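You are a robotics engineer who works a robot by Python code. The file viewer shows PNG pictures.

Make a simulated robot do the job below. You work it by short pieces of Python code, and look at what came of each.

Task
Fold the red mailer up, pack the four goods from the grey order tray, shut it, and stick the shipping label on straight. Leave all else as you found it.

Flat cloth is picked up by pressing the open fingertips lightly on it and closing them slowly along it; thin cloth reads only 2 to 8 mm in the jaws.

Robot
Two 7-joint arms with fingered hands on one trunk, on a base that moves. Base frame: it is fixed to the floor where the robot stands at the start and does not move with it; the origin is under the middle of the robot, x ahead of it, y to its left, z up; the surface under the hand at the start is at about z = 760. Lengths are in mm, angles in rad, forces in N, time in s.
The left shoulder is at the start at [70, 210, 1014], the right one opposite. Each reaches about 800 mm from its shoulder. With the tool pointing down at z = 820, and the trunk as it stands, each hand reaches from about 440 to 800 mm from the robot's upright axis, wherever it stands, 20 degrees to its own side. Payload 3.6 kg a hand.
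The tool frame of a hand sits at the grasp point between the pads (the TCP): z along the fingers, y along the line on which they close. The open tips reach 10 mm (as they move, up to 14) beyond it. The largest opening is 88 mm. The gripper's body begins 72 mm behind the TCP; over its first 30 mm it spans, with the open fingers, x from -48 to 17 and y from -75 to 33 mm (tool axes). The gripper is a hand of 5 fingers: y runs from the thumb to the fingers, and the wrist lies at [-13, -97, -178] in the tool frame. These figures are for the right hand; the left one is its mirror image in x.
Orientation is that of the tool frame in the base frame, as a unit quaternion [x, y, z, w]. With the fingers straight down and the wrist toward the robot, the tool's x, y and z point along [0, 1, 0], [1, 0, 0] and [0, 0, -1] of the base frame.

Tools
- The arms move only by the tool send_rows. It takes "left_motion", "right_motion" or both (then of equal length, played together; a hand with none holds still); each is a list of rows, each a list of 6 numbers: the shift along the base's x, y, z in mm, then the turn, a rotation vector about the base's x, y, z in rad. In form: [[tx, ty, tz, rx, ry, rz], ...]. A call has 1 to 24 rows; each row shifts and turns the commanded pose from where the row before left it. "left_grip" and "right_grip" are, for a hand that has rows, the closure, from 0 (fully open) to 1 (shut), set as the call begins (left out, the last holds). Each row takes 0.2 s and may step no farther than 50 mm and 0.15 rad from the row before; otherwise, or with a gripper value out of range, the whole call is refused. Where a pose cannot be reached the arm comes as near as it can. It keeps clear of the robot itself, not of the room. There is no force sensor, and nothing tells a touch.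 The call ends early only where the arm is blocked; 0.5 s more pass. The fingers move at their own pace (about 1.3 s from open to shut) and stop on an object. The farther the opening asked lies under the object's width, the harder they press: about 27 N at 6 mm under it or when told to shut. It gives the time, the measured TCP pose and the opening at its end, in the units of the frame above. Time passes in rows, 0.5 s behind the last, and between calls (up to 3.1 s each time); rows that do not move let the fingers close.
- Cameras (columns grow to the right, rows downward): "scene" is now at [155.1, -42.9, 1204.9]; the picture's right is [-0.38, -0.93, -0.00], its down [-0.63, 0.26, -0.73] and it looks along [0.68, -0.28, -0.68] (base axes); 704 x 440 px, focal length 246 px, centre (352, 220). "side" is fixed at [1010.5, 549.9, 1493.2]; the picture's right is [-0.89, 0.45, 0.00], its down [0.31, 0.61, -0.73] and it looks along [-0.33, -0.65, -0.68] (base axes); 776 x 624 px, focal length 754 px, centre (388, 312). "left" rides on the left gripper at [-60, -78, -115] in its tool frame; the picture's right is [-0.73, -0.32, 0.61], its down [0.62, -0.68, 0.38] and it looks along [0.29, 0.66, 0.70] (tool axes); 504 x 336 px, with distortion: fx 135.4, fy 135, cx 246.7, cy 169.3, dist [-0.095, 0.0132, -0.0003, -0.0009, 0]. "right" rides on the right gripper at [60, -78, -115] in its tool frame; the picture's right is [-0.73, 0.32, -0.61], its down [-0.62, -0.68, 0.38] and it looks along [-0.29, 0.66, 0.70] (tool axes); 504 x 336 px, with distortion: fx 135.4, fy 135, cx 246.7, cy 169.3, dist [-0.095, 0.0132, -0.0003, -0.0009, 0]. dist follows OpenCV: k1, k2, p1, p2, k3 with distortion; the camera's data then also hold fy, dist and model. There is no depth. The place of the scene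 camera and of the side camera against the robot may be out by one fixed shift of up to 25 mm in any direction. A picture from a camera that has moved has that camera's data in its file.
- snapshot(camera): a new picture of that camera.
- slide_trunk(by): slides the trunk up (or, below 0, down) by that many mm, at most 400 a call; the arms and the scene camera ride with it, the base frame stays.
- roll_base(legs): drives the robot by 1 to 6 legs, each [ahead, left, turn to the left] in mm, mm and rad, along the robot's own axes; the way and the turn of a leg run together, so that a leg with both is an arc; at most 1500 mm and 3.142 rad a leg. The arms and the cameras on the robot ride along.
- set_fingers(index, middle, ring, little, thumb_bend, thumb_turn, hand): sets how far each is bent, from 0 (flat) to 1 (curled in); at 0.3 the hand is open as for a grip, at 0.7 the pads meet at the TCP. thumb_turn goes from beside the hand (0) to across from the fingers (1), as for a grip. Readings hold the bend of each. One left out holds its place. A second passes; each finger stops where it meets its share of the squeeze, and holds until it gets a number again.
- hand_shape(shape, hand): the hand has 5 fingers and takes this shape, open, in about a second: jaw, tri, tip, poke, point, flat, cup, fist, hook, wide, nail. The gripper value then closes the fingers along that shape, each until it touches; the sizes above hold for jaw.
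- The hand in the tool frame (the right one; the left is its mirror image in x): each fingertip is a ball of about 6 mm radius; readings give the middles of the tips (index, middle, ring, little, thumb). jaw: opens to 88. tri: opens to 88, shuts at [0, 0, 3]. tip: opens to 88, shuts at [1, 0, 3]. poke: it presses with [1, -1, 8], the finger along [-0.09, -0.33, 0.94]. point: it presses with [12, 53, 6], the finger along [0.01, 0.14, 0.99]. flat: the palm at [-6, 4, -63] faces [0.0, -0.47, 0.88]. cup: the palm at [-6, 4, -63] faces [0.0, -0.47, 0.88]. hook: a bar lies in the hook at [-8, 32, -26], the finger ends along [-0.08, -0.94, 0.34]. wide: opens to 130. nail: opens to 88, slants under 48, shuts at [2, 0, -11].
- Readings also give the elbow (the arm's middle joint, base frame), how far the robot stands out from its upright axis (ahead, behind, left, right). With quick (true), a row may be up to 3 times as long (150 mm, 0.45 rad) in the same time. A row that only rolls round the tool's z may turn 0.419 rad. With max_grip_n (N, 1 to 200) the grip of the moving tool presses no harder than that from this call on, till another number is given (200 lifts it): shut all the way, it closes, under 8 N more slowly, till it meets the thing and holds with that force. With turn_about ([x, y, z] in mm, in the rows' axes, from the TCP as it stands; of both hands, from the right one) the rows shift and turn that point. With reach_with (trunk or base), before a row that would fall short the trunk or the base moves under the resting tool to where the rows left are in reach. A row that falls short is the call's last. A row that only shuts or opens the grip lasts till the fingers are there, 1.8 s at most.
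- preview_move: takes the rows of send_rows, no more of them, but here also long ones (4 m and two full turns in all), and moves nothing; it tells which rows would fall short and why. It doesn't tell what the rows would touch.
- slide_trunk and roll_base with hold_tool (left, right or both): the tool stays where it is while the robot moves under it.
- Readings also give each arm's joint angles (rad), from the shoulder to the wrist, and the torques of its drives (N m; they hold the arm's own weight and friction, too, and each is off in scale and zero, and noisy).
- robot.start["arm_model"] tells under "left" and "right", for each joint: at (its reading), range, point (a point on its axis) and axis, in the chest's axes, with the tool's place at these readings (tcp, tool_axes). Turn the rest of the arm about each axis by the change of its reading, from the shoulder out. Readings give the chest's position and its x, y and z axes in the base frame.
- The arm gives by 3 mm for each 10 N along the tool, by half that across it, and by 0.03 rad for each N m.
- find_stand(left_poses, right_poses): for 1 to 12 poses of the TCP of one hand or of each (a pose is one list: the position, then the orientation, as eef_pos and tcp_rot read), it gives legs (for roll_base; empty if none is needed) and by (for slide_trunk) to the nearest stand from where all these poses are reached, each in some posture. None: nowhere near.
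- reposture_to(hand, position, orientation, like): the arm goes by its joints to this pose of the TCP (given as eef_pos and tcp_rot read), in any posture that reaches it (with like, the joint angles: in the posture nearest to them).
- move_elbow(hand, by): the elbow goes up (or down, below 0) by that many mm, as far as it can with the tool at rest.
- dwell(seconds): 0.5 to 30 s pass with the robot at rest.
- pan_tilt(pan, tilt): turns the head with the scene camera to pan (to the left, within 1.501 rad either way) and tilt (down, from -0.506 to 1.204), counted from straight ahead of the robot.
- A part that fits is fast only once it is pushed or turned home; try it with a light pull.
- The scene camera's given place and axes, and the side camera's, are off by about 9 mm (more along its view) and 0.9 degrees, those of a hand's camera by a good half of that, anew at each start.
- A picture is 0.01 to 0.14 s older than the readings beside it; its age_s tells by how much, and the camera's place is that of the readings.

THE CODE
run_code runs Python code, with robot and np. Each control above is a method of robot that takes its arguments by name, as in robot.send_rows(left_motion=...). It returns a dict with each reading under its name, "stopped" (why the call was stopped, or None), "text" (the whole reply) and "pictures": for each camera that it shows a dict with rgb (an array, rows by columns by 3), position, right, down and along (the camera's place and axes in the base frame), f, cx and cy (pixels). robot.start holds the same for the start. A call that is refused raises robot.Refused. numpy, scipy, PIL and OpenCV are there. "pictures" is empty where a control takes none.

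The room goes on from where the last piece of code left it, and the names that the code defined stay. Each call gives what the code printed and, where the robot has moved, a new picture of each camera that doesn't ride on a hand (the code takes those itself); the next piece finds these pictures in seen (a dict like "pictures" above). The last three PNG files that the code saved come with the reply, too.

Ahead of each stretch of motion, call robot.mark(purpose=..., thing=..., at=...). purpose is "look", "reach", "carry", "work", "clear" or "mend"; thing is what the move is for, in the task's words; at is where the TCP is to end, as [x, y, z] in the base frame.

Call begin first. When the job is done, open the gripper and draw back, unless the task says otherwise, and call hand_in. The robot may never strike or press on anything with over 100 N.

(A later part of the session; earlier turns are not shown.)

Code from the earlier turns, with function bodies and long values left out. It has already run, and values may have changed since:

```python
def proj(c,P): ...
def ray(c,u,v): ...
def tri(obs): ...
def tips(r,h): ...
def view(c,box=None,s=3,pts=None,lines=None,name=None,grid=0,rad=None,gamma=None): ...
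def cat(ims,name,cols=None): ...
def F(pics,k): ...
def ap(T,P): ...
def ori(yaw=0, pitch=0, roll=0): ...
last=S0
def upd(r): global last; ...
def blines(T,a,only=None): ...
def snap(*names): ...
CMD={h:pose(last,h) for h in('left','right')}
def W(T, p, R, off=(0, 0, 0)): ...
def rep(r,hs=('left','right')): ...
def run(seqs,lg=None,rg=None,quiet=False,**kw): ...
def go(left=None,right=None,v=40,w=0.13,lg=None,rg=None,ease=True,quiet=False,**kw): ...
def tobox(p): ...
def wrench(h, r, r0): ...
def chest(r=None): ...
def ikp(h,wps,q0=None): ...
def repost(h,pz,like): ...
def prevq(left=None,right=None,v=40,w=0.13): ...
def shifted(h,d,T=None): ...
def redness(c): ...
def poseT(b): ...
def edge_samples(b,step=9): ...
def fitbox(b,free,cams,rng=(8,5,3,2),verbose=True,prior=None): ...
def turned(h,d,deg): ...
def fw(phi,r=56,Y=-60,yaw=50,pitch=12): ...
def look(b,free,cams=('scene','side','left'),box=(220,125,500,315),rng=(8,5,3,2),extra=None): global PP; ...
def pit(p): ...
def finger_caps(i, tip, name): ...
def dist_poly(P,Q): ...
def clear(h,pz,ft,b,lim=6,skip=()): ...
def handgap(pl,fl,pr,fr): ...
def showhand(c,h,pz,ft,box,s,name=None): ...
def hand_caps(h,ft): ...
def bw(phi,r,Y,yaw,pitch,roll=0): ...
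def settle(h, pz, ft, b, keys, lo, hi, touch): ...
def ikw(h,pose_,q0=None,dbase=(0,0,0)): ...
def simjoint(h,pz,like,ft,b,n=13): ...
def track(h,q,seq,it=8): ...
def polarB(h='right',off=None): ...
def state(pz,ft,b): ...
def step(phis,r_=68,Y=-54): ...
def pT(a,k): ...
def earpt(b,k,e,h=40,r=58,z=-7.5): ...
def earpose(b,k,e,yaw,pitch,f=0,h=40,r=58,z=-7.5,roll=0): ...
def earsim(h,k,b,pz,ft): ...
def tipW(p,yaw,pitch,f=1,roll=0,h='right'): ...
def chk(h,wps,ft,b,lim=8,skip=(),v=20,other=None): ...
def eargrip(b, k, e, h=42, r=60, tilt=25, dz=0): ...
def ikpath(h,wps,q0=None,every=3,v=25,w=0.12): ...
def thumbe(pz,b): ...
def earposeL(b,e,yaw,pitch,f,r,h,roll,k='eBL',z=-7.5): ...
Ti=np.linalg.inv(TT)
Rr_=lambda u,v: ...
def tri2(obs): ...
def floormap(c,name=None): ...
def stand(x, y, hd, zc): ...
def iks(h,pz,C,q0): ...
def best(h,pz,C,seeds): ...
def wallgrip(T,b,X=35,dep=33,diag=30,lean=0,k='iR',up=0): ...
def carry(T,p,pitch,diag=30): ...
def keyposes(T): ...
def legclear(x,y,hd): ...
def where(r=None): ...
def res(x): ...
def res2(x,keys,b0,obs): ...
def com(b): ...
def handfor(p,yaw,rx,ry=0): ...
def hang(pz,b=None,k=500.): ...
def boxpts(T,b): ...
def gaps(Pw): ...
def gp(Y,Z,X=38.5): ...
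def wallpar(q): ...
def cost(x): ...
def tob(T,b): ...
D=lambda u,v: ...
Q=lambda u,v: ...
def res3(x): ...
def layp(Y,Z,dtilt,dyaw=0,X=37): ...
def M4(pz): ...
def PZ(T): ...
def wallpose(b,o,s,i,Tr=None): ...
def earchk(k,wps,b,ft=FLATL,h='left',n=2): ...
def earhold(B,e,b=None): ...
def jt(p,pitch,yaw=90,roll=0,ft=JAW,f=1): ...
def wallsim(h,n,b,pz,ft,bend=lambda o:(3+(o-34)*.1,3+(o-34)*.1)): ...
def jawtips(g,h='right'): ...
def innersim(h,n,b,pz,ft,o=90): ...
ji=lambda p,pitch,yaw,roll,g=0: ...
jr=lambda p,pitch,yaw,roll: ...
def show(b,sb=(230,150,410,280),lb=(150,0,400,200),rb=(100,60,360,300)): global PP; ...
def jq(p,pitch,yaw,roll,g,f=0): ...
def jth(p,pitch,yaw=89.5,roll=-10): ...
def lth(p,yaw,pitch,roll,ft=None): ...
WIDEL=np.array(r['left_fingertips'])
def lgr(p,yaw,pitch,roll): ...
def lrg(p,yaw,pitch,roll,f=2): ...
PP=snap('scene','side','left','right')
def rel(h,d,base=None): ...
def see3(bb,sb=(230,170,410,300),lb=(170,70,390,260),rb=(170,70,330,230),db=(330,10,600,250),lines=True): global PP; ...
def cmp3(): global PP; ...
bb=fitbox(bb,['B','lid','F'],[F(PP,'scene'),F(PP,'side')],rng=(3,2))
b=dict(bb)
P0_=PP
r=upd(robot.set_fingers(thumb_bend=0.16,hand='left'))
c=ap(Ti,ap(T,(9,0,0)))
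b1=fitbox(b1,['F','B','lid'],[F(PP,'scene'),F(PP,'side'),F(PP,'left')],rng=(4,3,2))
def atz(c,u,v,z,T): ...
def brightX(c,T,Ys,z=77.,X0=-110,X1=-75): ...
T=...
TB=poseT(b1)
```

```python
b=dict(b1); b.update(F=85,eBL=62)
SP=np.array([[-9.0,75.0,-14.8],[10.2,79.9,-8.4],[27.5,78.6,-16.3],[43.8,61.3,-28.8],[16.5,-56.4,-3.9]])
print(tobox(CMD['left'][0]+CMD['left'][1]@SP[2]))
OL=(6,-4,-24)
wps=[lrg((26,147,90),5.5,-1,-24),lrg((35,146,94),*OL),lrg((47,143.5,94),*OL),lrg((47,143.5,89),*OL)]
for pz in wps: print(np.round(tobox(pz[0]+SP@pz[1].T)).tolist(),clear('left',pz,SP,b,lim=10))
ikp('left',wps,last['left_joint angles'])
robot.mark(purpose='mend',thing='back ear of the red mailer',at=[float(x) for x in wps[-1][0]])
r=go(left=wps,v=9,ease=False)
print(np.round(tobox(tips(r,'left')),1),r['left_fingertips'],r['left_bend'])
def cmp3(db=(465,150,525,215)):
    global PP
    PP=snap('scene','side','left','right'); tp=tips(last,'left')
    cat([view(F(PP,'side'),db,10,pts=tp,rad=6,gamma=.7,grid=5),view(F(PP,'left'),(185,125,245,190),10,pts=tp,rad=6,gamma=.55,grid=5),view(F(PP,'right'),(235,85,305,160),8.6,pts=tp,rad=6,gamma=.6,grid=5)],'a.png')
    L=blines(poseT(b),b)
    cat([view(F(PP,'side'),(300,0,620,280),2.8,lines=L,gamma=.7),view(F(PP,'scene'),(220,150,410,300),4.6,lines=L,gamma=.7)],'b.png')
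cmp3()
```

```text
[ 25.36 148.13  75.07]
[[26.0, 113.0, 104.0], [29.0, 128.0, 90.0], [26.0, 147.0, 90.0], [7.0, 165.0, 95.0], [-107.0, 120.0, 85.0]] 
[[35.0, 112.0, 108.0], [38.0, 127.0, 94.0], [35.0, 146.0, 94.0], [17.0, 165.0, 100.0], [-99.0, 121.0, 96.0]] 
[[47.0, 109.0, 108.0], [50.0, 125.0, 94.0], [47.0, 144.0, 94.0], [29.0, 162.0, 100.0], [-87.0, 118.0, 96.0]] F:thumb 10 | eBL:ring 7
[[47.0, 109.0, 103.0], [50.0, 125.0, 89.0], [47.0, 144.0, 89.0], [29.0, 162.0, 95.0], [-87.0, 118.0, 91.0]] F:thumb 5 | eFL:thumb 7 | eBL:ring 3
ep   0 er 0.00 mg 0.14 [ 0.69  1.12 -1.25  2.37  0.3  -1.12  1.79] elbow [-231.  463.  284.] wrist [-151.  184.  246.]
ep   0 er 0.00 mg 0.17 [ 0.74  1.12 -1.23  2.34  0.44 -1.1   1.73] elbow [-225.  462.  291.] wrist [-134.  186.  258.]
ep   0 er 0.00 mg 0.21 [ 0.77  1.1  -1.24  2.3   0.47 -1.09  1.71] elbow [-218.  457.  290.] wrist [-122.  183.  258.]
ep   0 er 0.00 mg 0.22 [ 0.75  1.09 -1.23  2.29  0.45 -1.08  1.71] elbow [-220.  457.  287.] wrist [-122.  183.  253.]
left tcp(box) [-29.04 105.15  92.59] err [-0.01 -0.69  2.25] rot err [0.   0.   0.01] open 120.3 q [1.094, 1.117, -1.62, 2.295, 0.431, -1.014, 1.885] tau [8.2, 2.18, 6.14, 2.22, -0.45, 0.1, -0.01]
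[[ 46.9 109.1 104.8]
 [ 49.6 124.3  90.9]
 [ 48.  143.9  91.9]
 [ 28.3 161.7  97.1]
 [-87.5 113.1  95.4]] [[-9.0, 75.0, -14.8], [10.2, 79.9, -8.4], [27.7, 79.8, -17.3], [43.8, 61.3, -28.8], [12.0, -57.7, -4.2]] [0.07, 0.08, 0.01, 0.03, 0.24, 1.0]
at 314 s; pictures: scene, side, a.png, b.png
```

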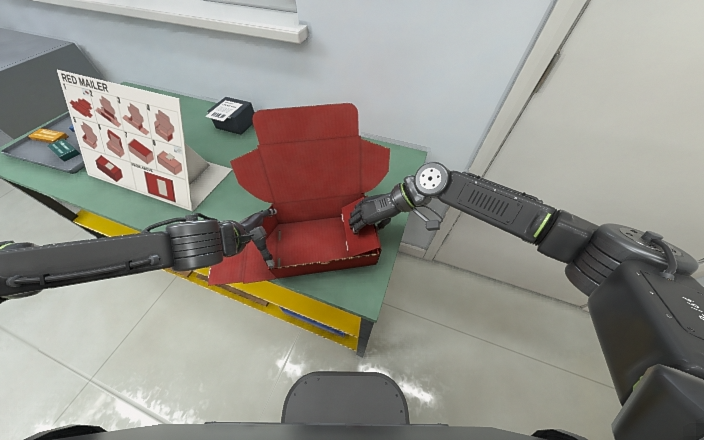

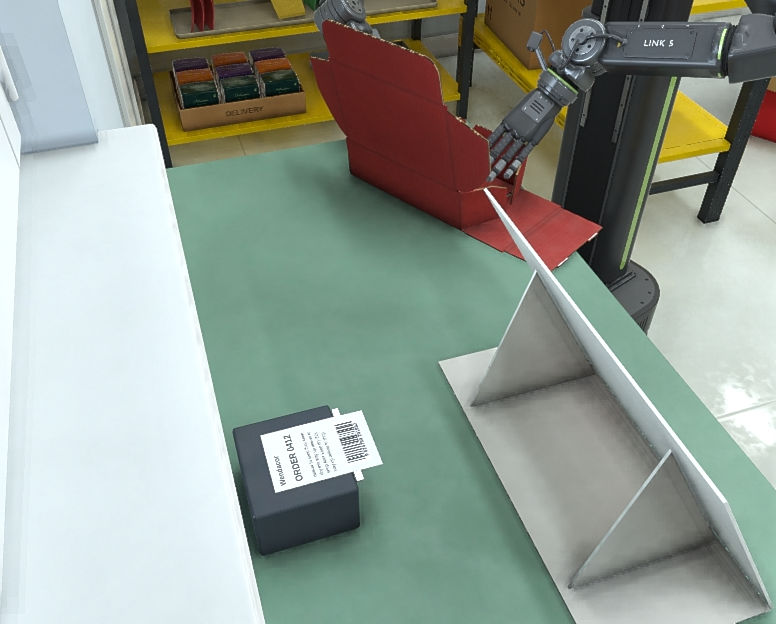

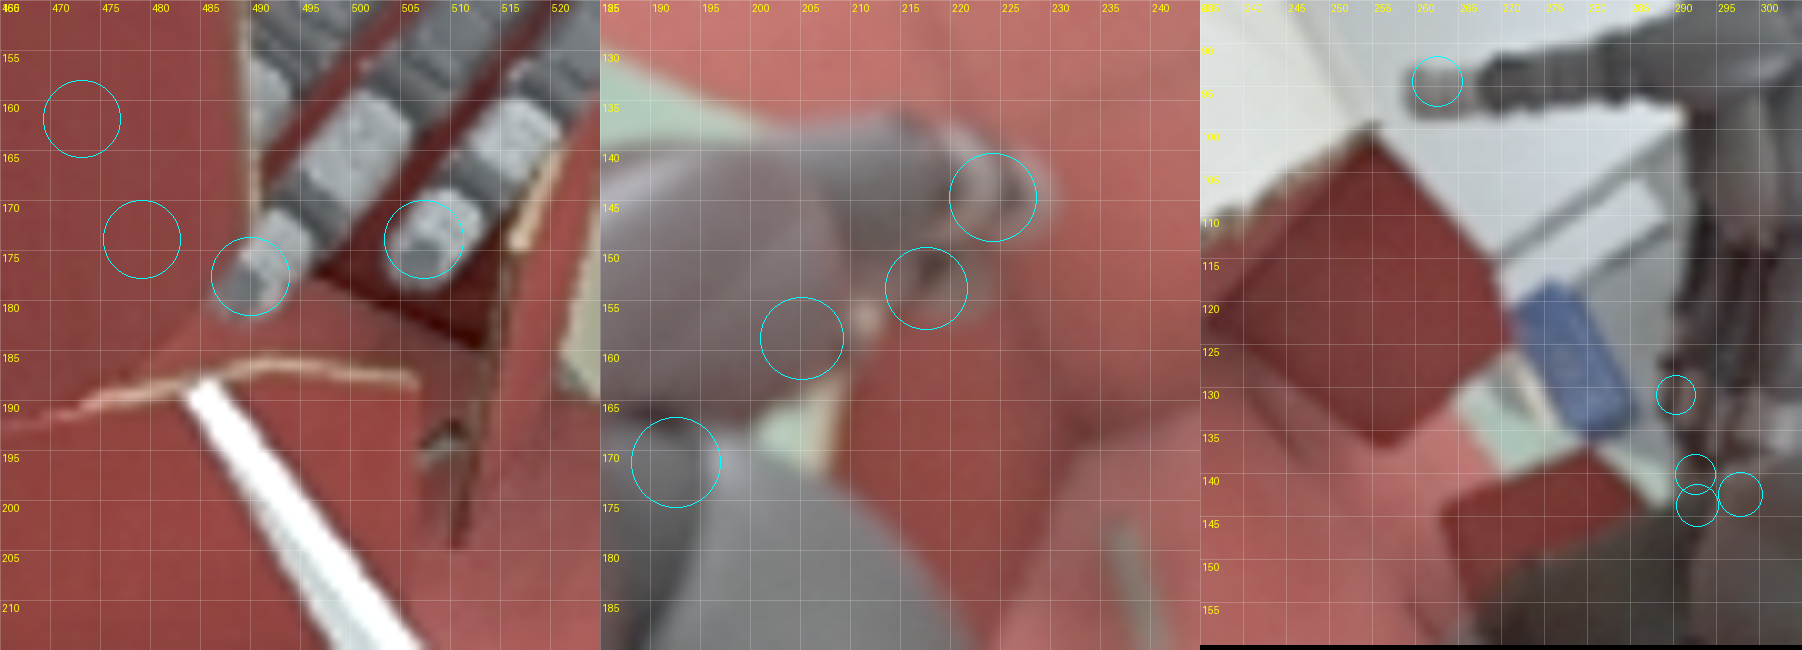

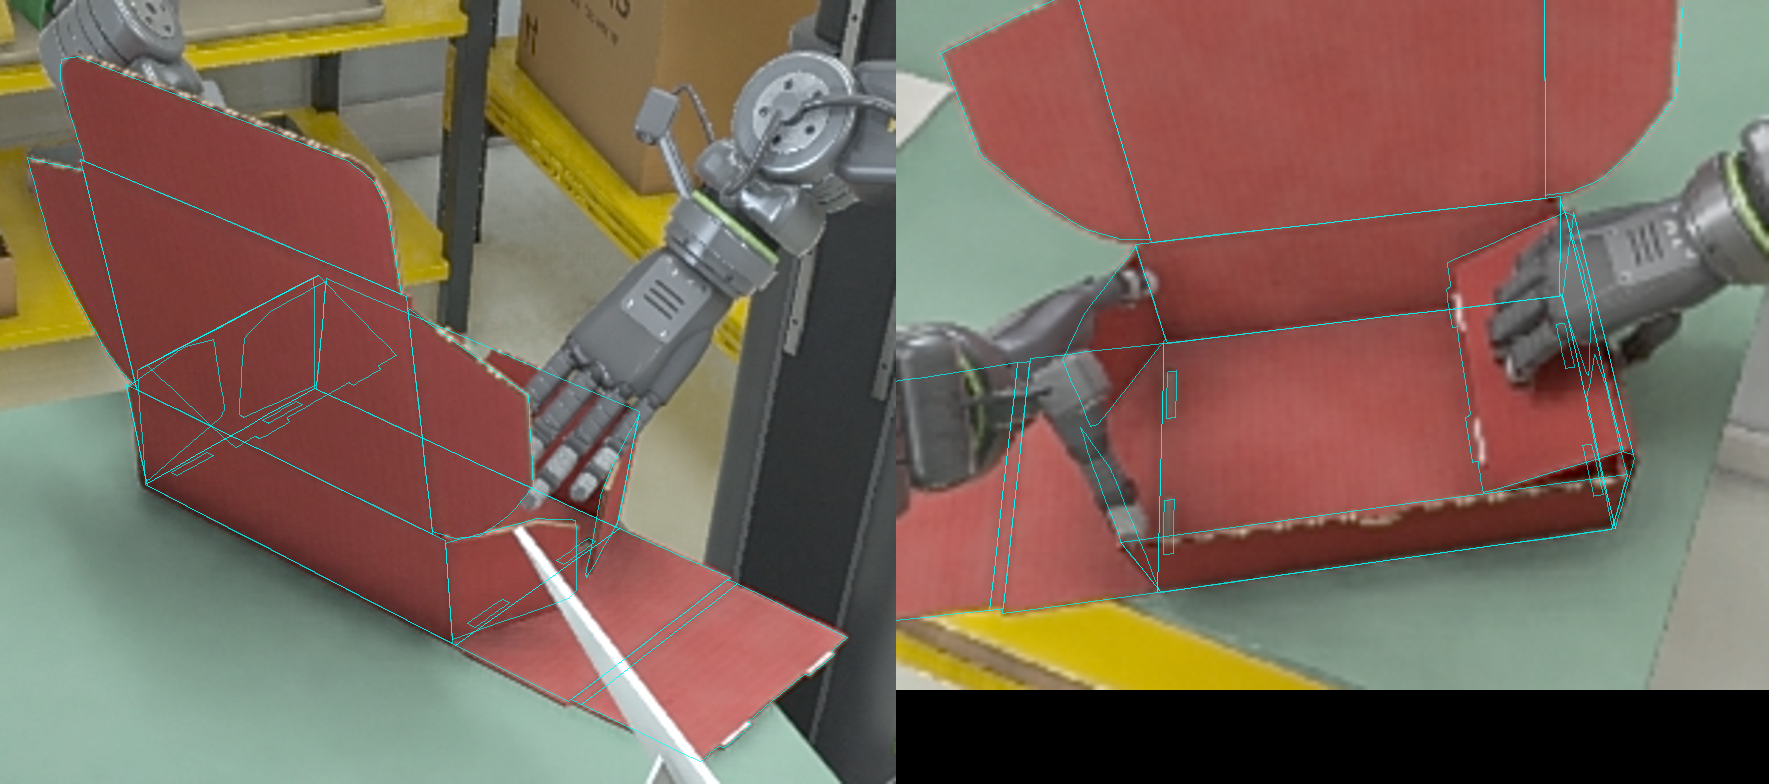

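```python
wps=[rel('left',d) for d in[(-.5,4,-1),(-1,4.8,-4),(-1,4.8,-8)]]
r=run({'left':wps})
print(np.round(tobox(tips(r,'left')),1),r['left_fingertips'],r['left_bend']); cmp3()
```

```text
left tcp(box) [-30.69 109.37  83.99] err [-0.67 -1.27  1.65] rot err [0.   0.   0.01] open 120.4 q [1.073, 1.127, -1.625, 2.288, 0.403, -0.993, 1.89] tau [8.19, 2.51, 5.83, 2.27, -0.36, 0.04, -0.04]
[[ 45.2 113.3  96.2]
 [ 48.  128.5  82.3]
 [ 47.6 147.3  83.6]
 [ 26.6 165.9  88.5]
 [-89.2 117.3  86.8]] [[-9.0, 75.0, -14.8], [10.2, 79.9, -8.4], [26.7, 81.0, -17.3], [43.8, 61.3, -28.8], [12.0, -57.7, -4.2]] [0.07, 0.08, 0.0, 0.03, 0.24, 1.0]
at 315 s; pictures: scene, side, a.png, b.png
```

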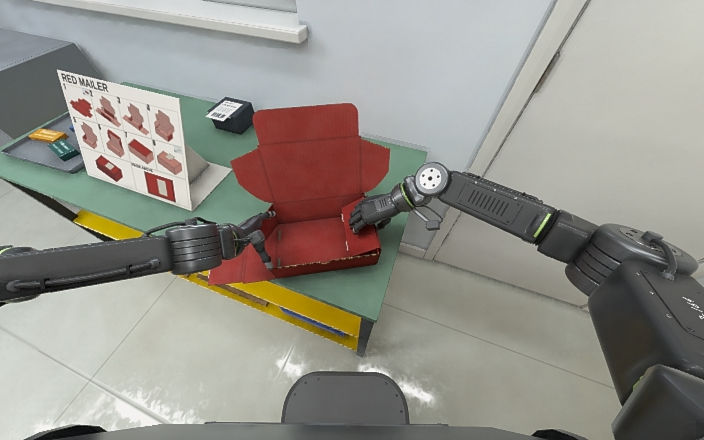

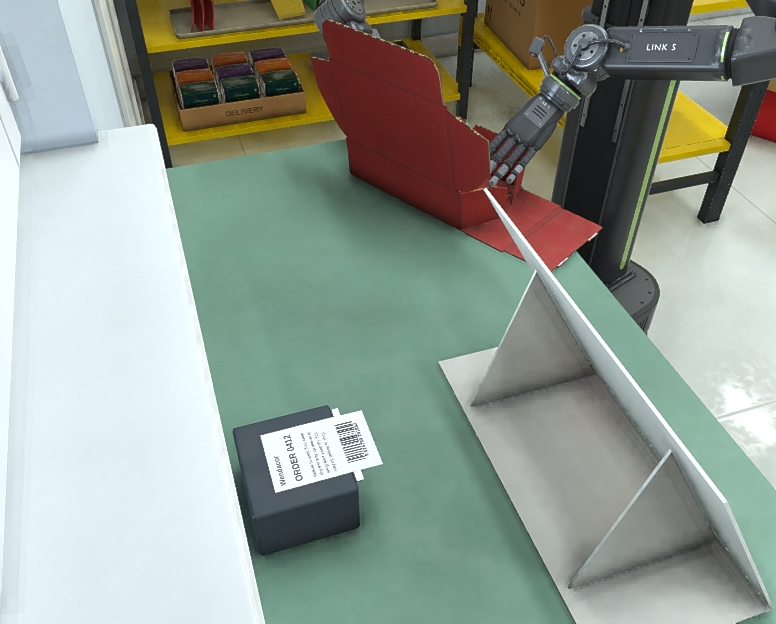

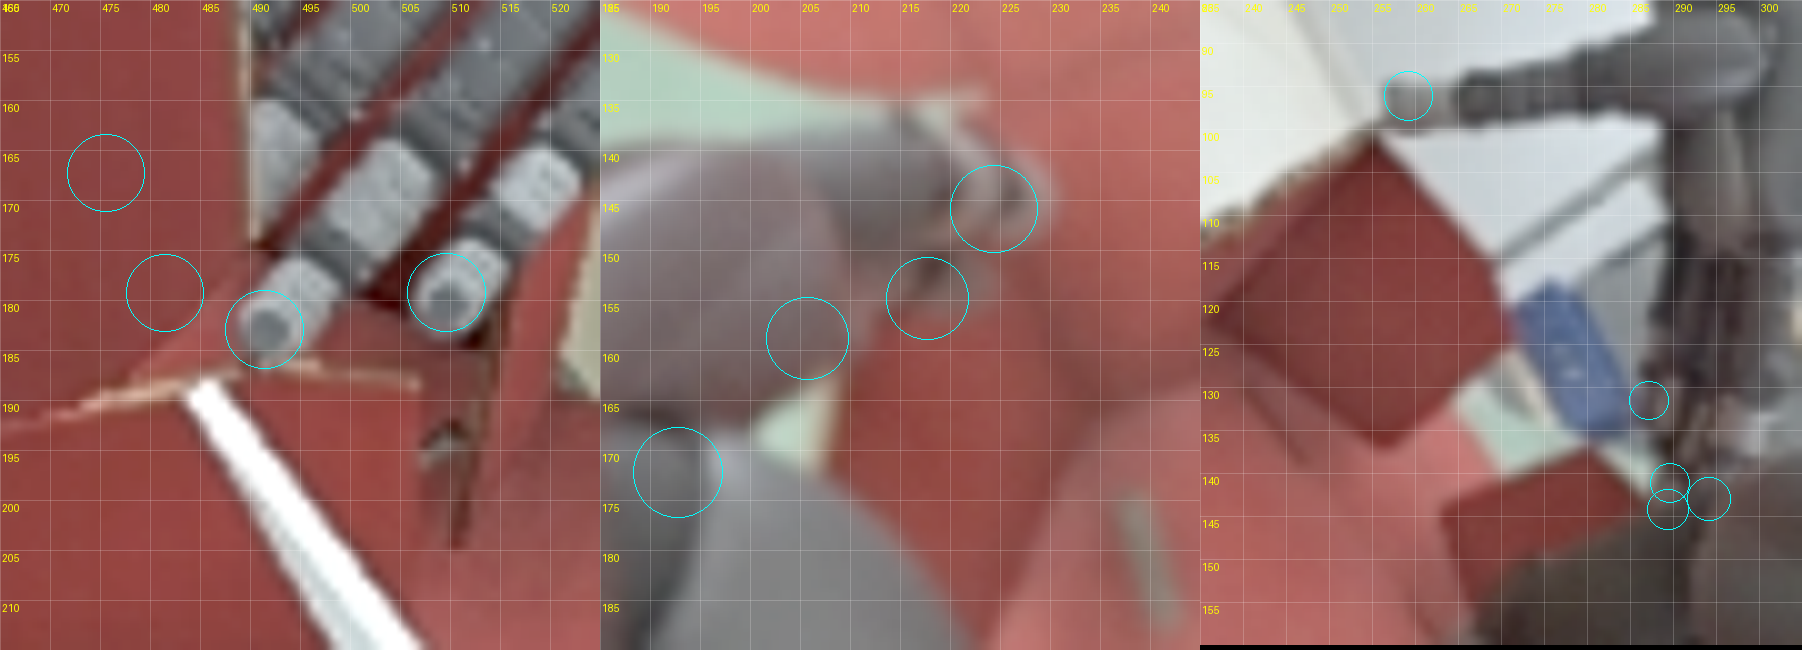

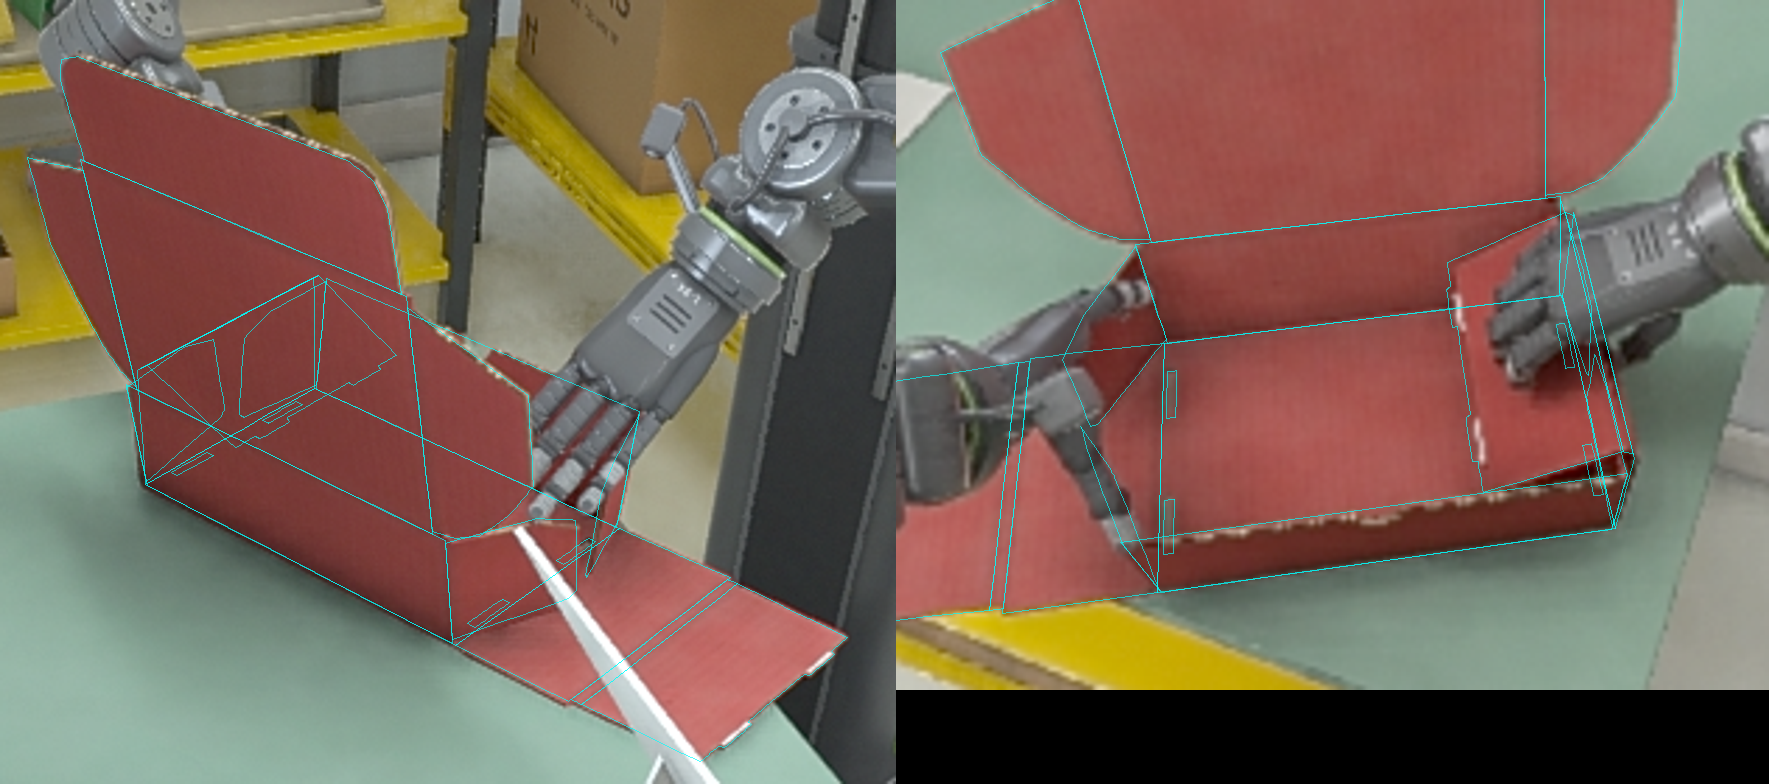

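```python
wps=[rel('left',d) for d in[(-2.5,0,-2),(-5.5,0,-3.8),(-8.5,0,-5),(-10.5,0,-6)]]
robot.mark(purpose='work',thing='back wall of the red mailer',at=[float(x) for x in wps[-1][0]])
r=run({'left':wps})
print(np.round(tobox(tips(r,'left')),1),r['left_fingertips'],r['left_bend']); 
PP=snap('scene','side','left','right'); b['B']=86
b=fitbox(b,['x','y','yaw','B'],[F(PP,'scene'),F(PP,'side')],rng=(8,5,3,2))
cmp3((470,150,530,215)); print([(k,brightX(F(PP,k),poseT(b),[(30,90),(-80,-30)],X0=-98)) for k in('scene','left')])
```

```text
left tcp(box) [-40.17 108.78  78.09] err [ 0.36 -1.86  1.75] rot err [0.   0.   0.01] open 119.6 q [1.045, 1.129, -1.63, 2.309, 0.361, -1.009, 1.915] tau [7.94, 2.56, 5.52, 2.34, -0.45, 0.1, -0.05]
[[ 35.7 112.9  90.3]
 [ 38.5 128.1  76.3]
 [ 37.9 147.7  79.3]
 [ 17.1 165.4  82.6]
 [-97.7 124.6  79.4]] [[-9.0, 75.0, -14.8], [10.2, 79.9, -8.4], [26.9, 80.8, -19.1], [43.8, 61.3, -28.8], [19.8, -56.0, -6.1]] [0.07, 0.08, 0.0, 0.03, 0.16, 1.0]
n [104, 97] med 0.48 {'x': (-45.4, 0.5), 'y': (-47.2, 0.6), 'yaw': (28.5, 0.1), 'B': (79.3, 0.1)}
[('scene', [np.float64(-89.0), np.float64(-89.0)]), ('left', [np.float64(-98.0), np.float64(-98.0)])]
at 316 s; pictures: scene, side, a.png, b.png
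```

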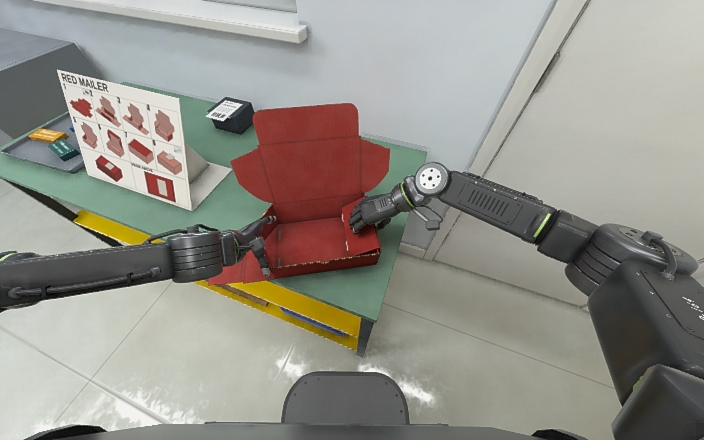

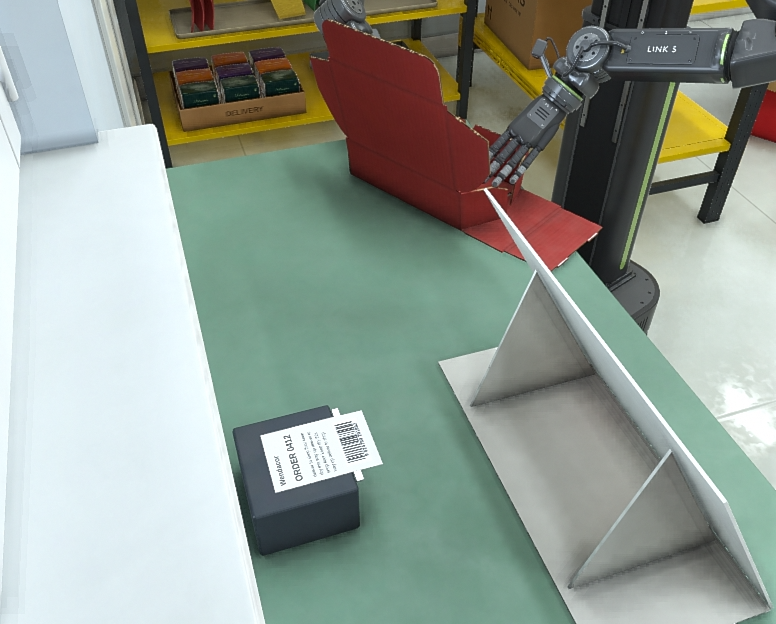

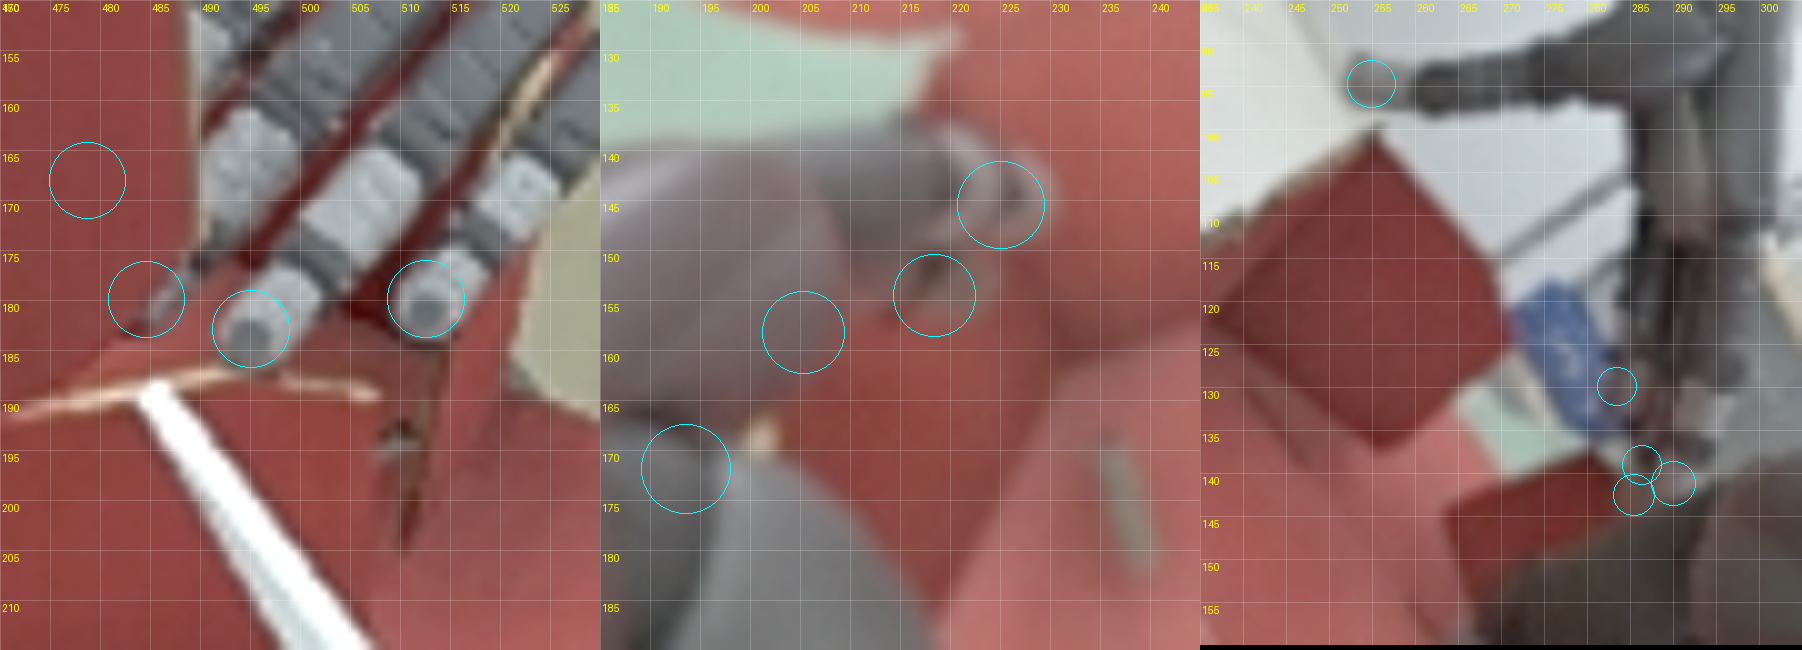

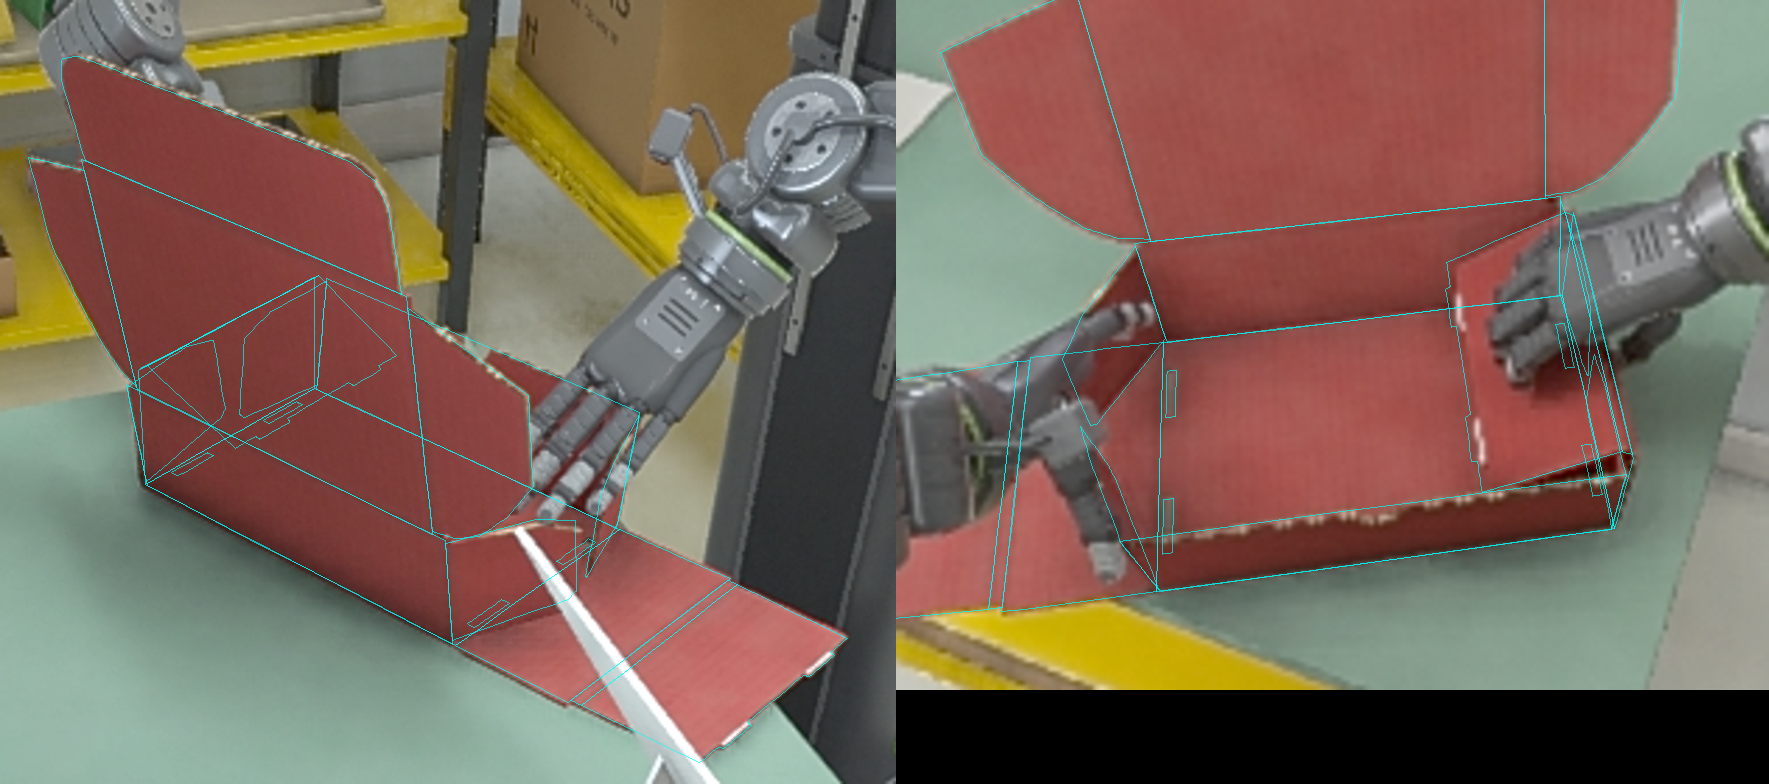

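```python
def lmd(p,yaw,pitch,roll): return W(TB,np.array(p,float),ori(yaw,pitch,roll),WIDEL[1])
for o in[(9,-2,-20),(9,-1,-16),(9,-2,-24)]:
    pz=lmd((49,151,82),*o); print(o,np.round(tobox(pz[0]+WIDEL@pz[1].T),1).tolist()); ikp('left',[pz],last['left_joint angles'])
OL=(9,-2,-22)
wps=[rel('left',(0,-1,10)),lmd((49,151,94),*OL)]
robot.mark(purpose='mend',thing='back ear of the red mailer',at=[float(x) for x in wps[-1][0]])
r=go(left=wps,v=12,ease=False)
r=upd(robot.hand_shape(shape='wide',hand='left'))
print(np.round(tobox(tips(r,'left')),1),r['left_fingertips'],r['left_bend']); rep(r,['left']); cmp3((470,150,530,215))
```

```text
(9, -2, -20) [[53.3, 138.2, 89.6], [49.0, 151.0, 82.0], [44.8, 162.9, 78.5], [38.9, 182.8, 89.8], [-85.6, 122.8, 92.9]]
ep   0 er 0.00 mg 0.26 [ 0.8   1.1  -1.31  2.25  0.39 -1.12  1.76] elbow [-219.  457.  296.] wrist [-117.  188.  245.]
(9, -1, -16) [[53.4, 137.7, 88.7], [49.0, 151.0, 82.0], [44.8, 163.1, 79.3], [38.6, 182.1, 92.0], [-85.5, 121.4, 90.1]]
ep   0 er 0.00 mg 0.21 [ 0.89  1.07 -1.41  2.25  0.38 -1.2   1.77] elbow [-205.  449.  300.] wrist [-118.  175.  246.]
(9, -2, -24) [[53.3, 138.8, 90.5], [49.0, 151.0, 82.0], [44.9, 162.7, 77.6], [38.8, 183.2, 87.5], [-85.7, 123.6, 93.3]]
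ep   0 er 0.00 mg 0.26 [ 0.7   1.13 -1.22  2.25  0.37 -1.03  1.76] elbow [-232.  464.  292.] wrist [-119.  199.  240.]
left tcp(box) [-16.98 129.18  92.39] err [-0.76  0.34  1.15] rot err [-0.  0.  0.] open 120.2 q [1.08, 1.152, -1.595, 2.29, 0.412, -1.049, 1.888] tau [8.96, 3.42, 6.21, 2.67, -0.39, -0.02, -0.1]
[[ 52.8 139.5 102.8]
 [ 51.4 151.2  96.3]
 [ 48.8 165.1  94.8]
 [ 42.6 186.8 105.2]
 [-87.6 123.8 107.2]] [[-4.6, 70.2, -12.1], [8.8, 70.7, -10.5], [22.4, 70.2, -14.3], [39.4, 66.7, -32.2], [-0.1, -71.1, -12.9]] [0.13, 0.15, 0.12, 0.0, 0.0, 1.0]
left tcp(box) [-17.08 129.21  92.49] err [-0.86  0.37  1.25] rot err [ 0.    0.01 -0.  ] open 129.0 q [1.08, 1.152, -1.595, 2.29, 0.412, -1.049, 1.888] tau [8.41, 2.75, 6.07, 2.38, -0.4, 0.05, -0.08]
at 319 s; pictures: scene, side, a.png, b.png
```

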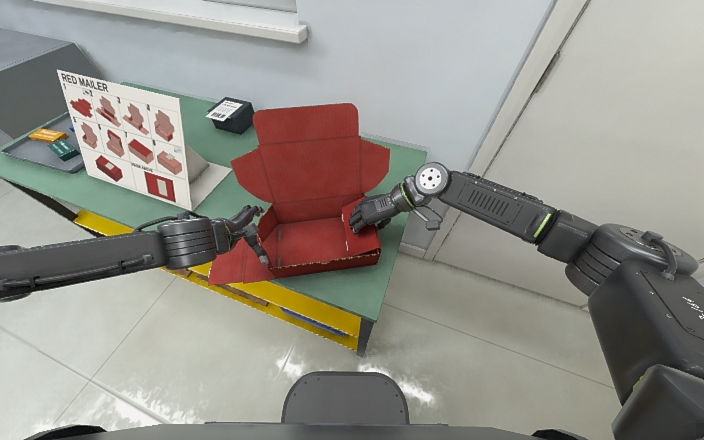

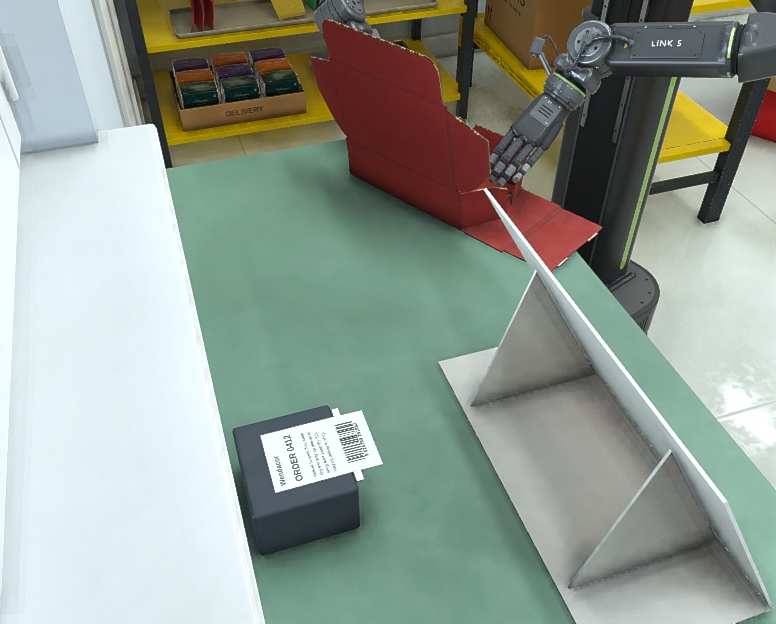

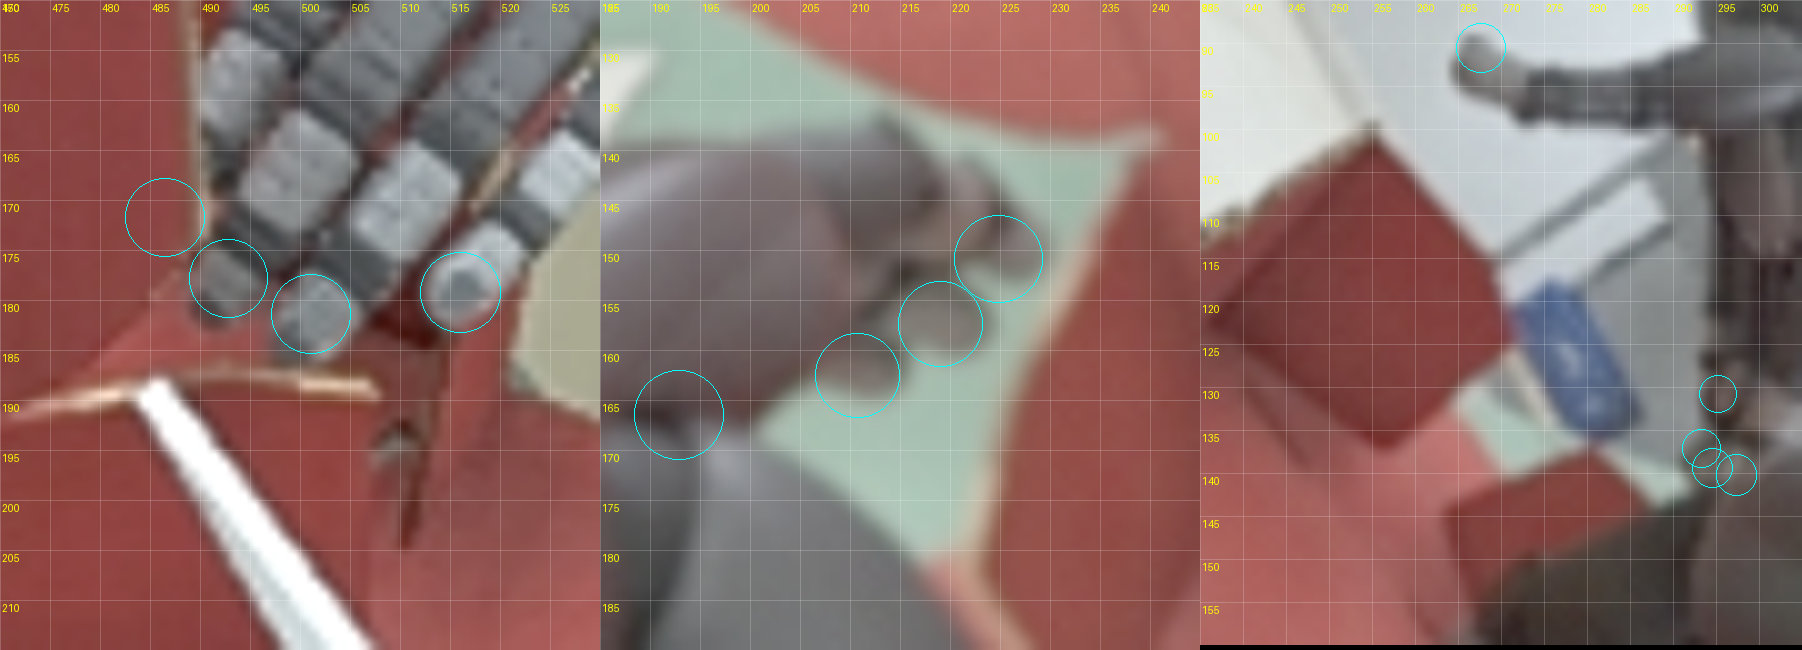

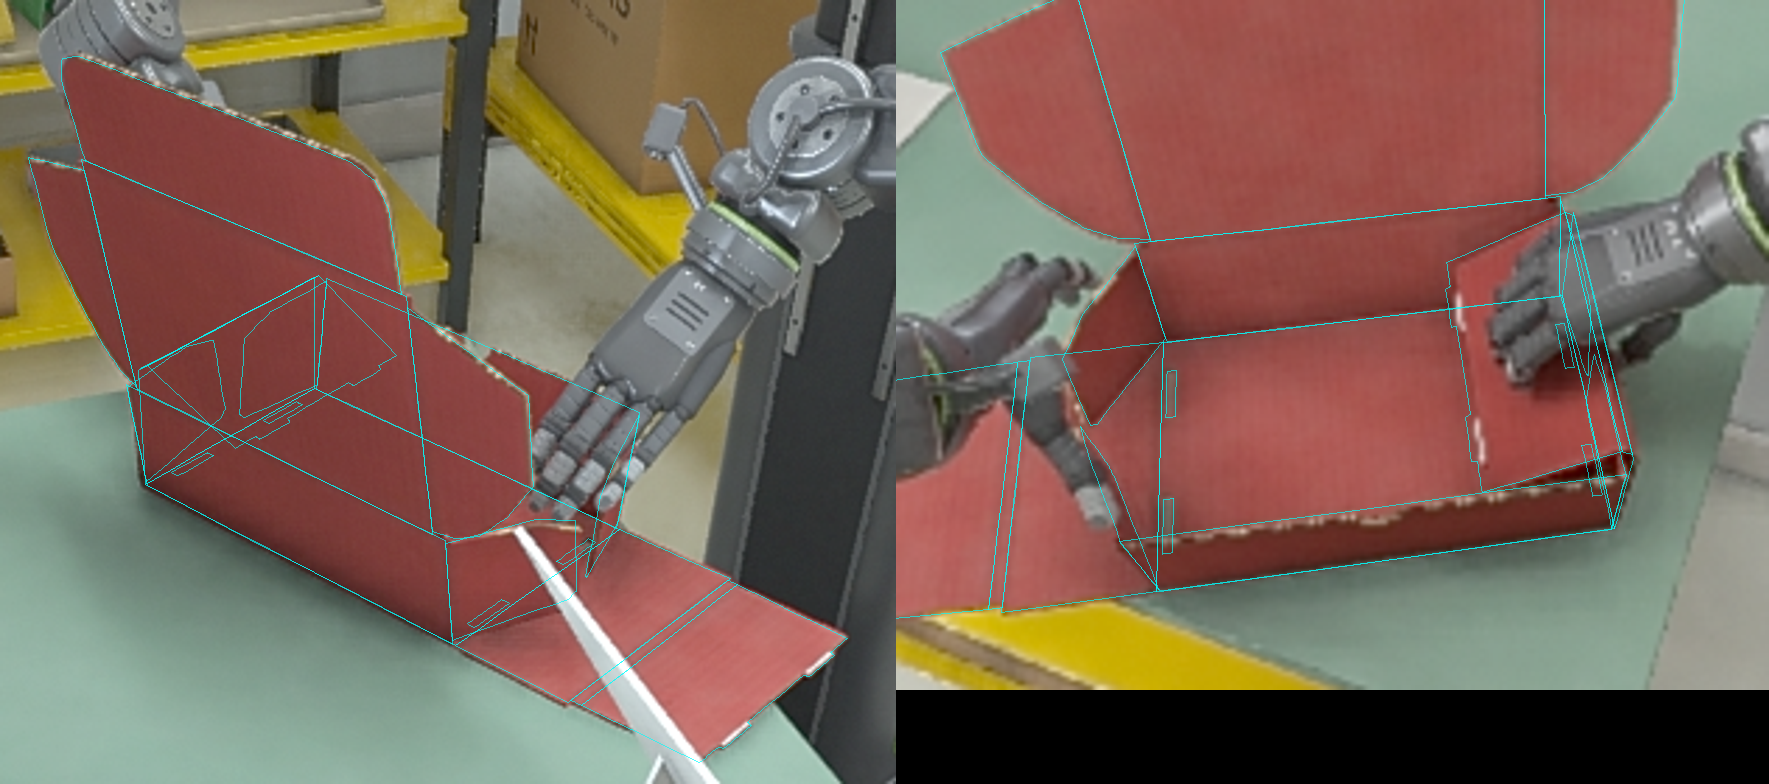

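```python
cl,cr,cd,cs_=F(PP,'left'),F(PP,'right'),F(PP,'side'),F(PP,'scene')
for nm,ul,ud in(('corner',(225.5,165.5),(493,187.3)),('end',(222,181.5),(508,189.3)),('hinge',(238,141),None)):
    if ud:
        o=tri([(cl,ul[0]-.8,ul[1]+.7),(cd,ud[0]+.3,ud[1]-1.2)]); print(nm,tobox(o[0]),np.round(o[1],1))
    print('  left only',[np.round(atz(cl,ul[0]-.8,ul[1]+.7,z,TB),1) for z in(72,76,80)])
print(tobox(cl['position']))
```

```text
corner [ 47.26 150.5   79.3 ] [0.5 0.5]
  left only [array([ 54.3, 152.4,  72. ]), array([ 50.6, 151.2,  76. ]), array([ 46.9, 149.9,  80. ])]
end [ 26.19 162.97  71.24] [2. 2.]
  left only [array([ 26.7, 161. ,  72. ]), array([ 23.7, 159.5,  76. ]), array([ 20.7, 158. ,  80. ])]
  left only [array([100.3, 123.6,  72. ]), array([ 95.4, 123.1,  76. ]), array([ 90.5, 122.6,  80. ])]
[-88.33 103.78 225.43]
at 319 s; pictures: none, as the robot has not moved
```

```python
wps=[rel('left',d) for d in[(-2,0,-6),(-3,0,-11),(-3,0,-13)]]
r=run({'left':wps})
print(np.round(tobox(tips(r,'left')),1),r['left_fingertips'],r['left_bend']); cmp3((470,150,530,215))
```

```text
left tcp(box) [-18.77 127.49  80.39] err [ 0.45 -1.36  2.15] rot err [0. 0. 0.] open 129.7 q [1.047, 1.14, -1.604, 2.272, 0.367, -1.04, 1.909] tau [7.96, 2.58, 5.66, 2.53, -0.38, 0.03, -0.02]
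[[ 51.  138.   91. ]
 [ 49.6 149.7  84.5]
 [ 47.  163.6  83. ]
 [ 40.6 185.3  93.4]
 [-89.4 121.9  95.2]] [[-4.6, 70.2, -12.1], [8.8, 70.7, -10.5], [22.4, 70.2, -14.3], [39.4, 66.7, -32.2], [-0.2, -71.2, -13.3]] [0.13, 0.15, 0.12, 0.0, 0.0, 1.0]
at 320 s; pictures: scene, side, a.png, b.png
```

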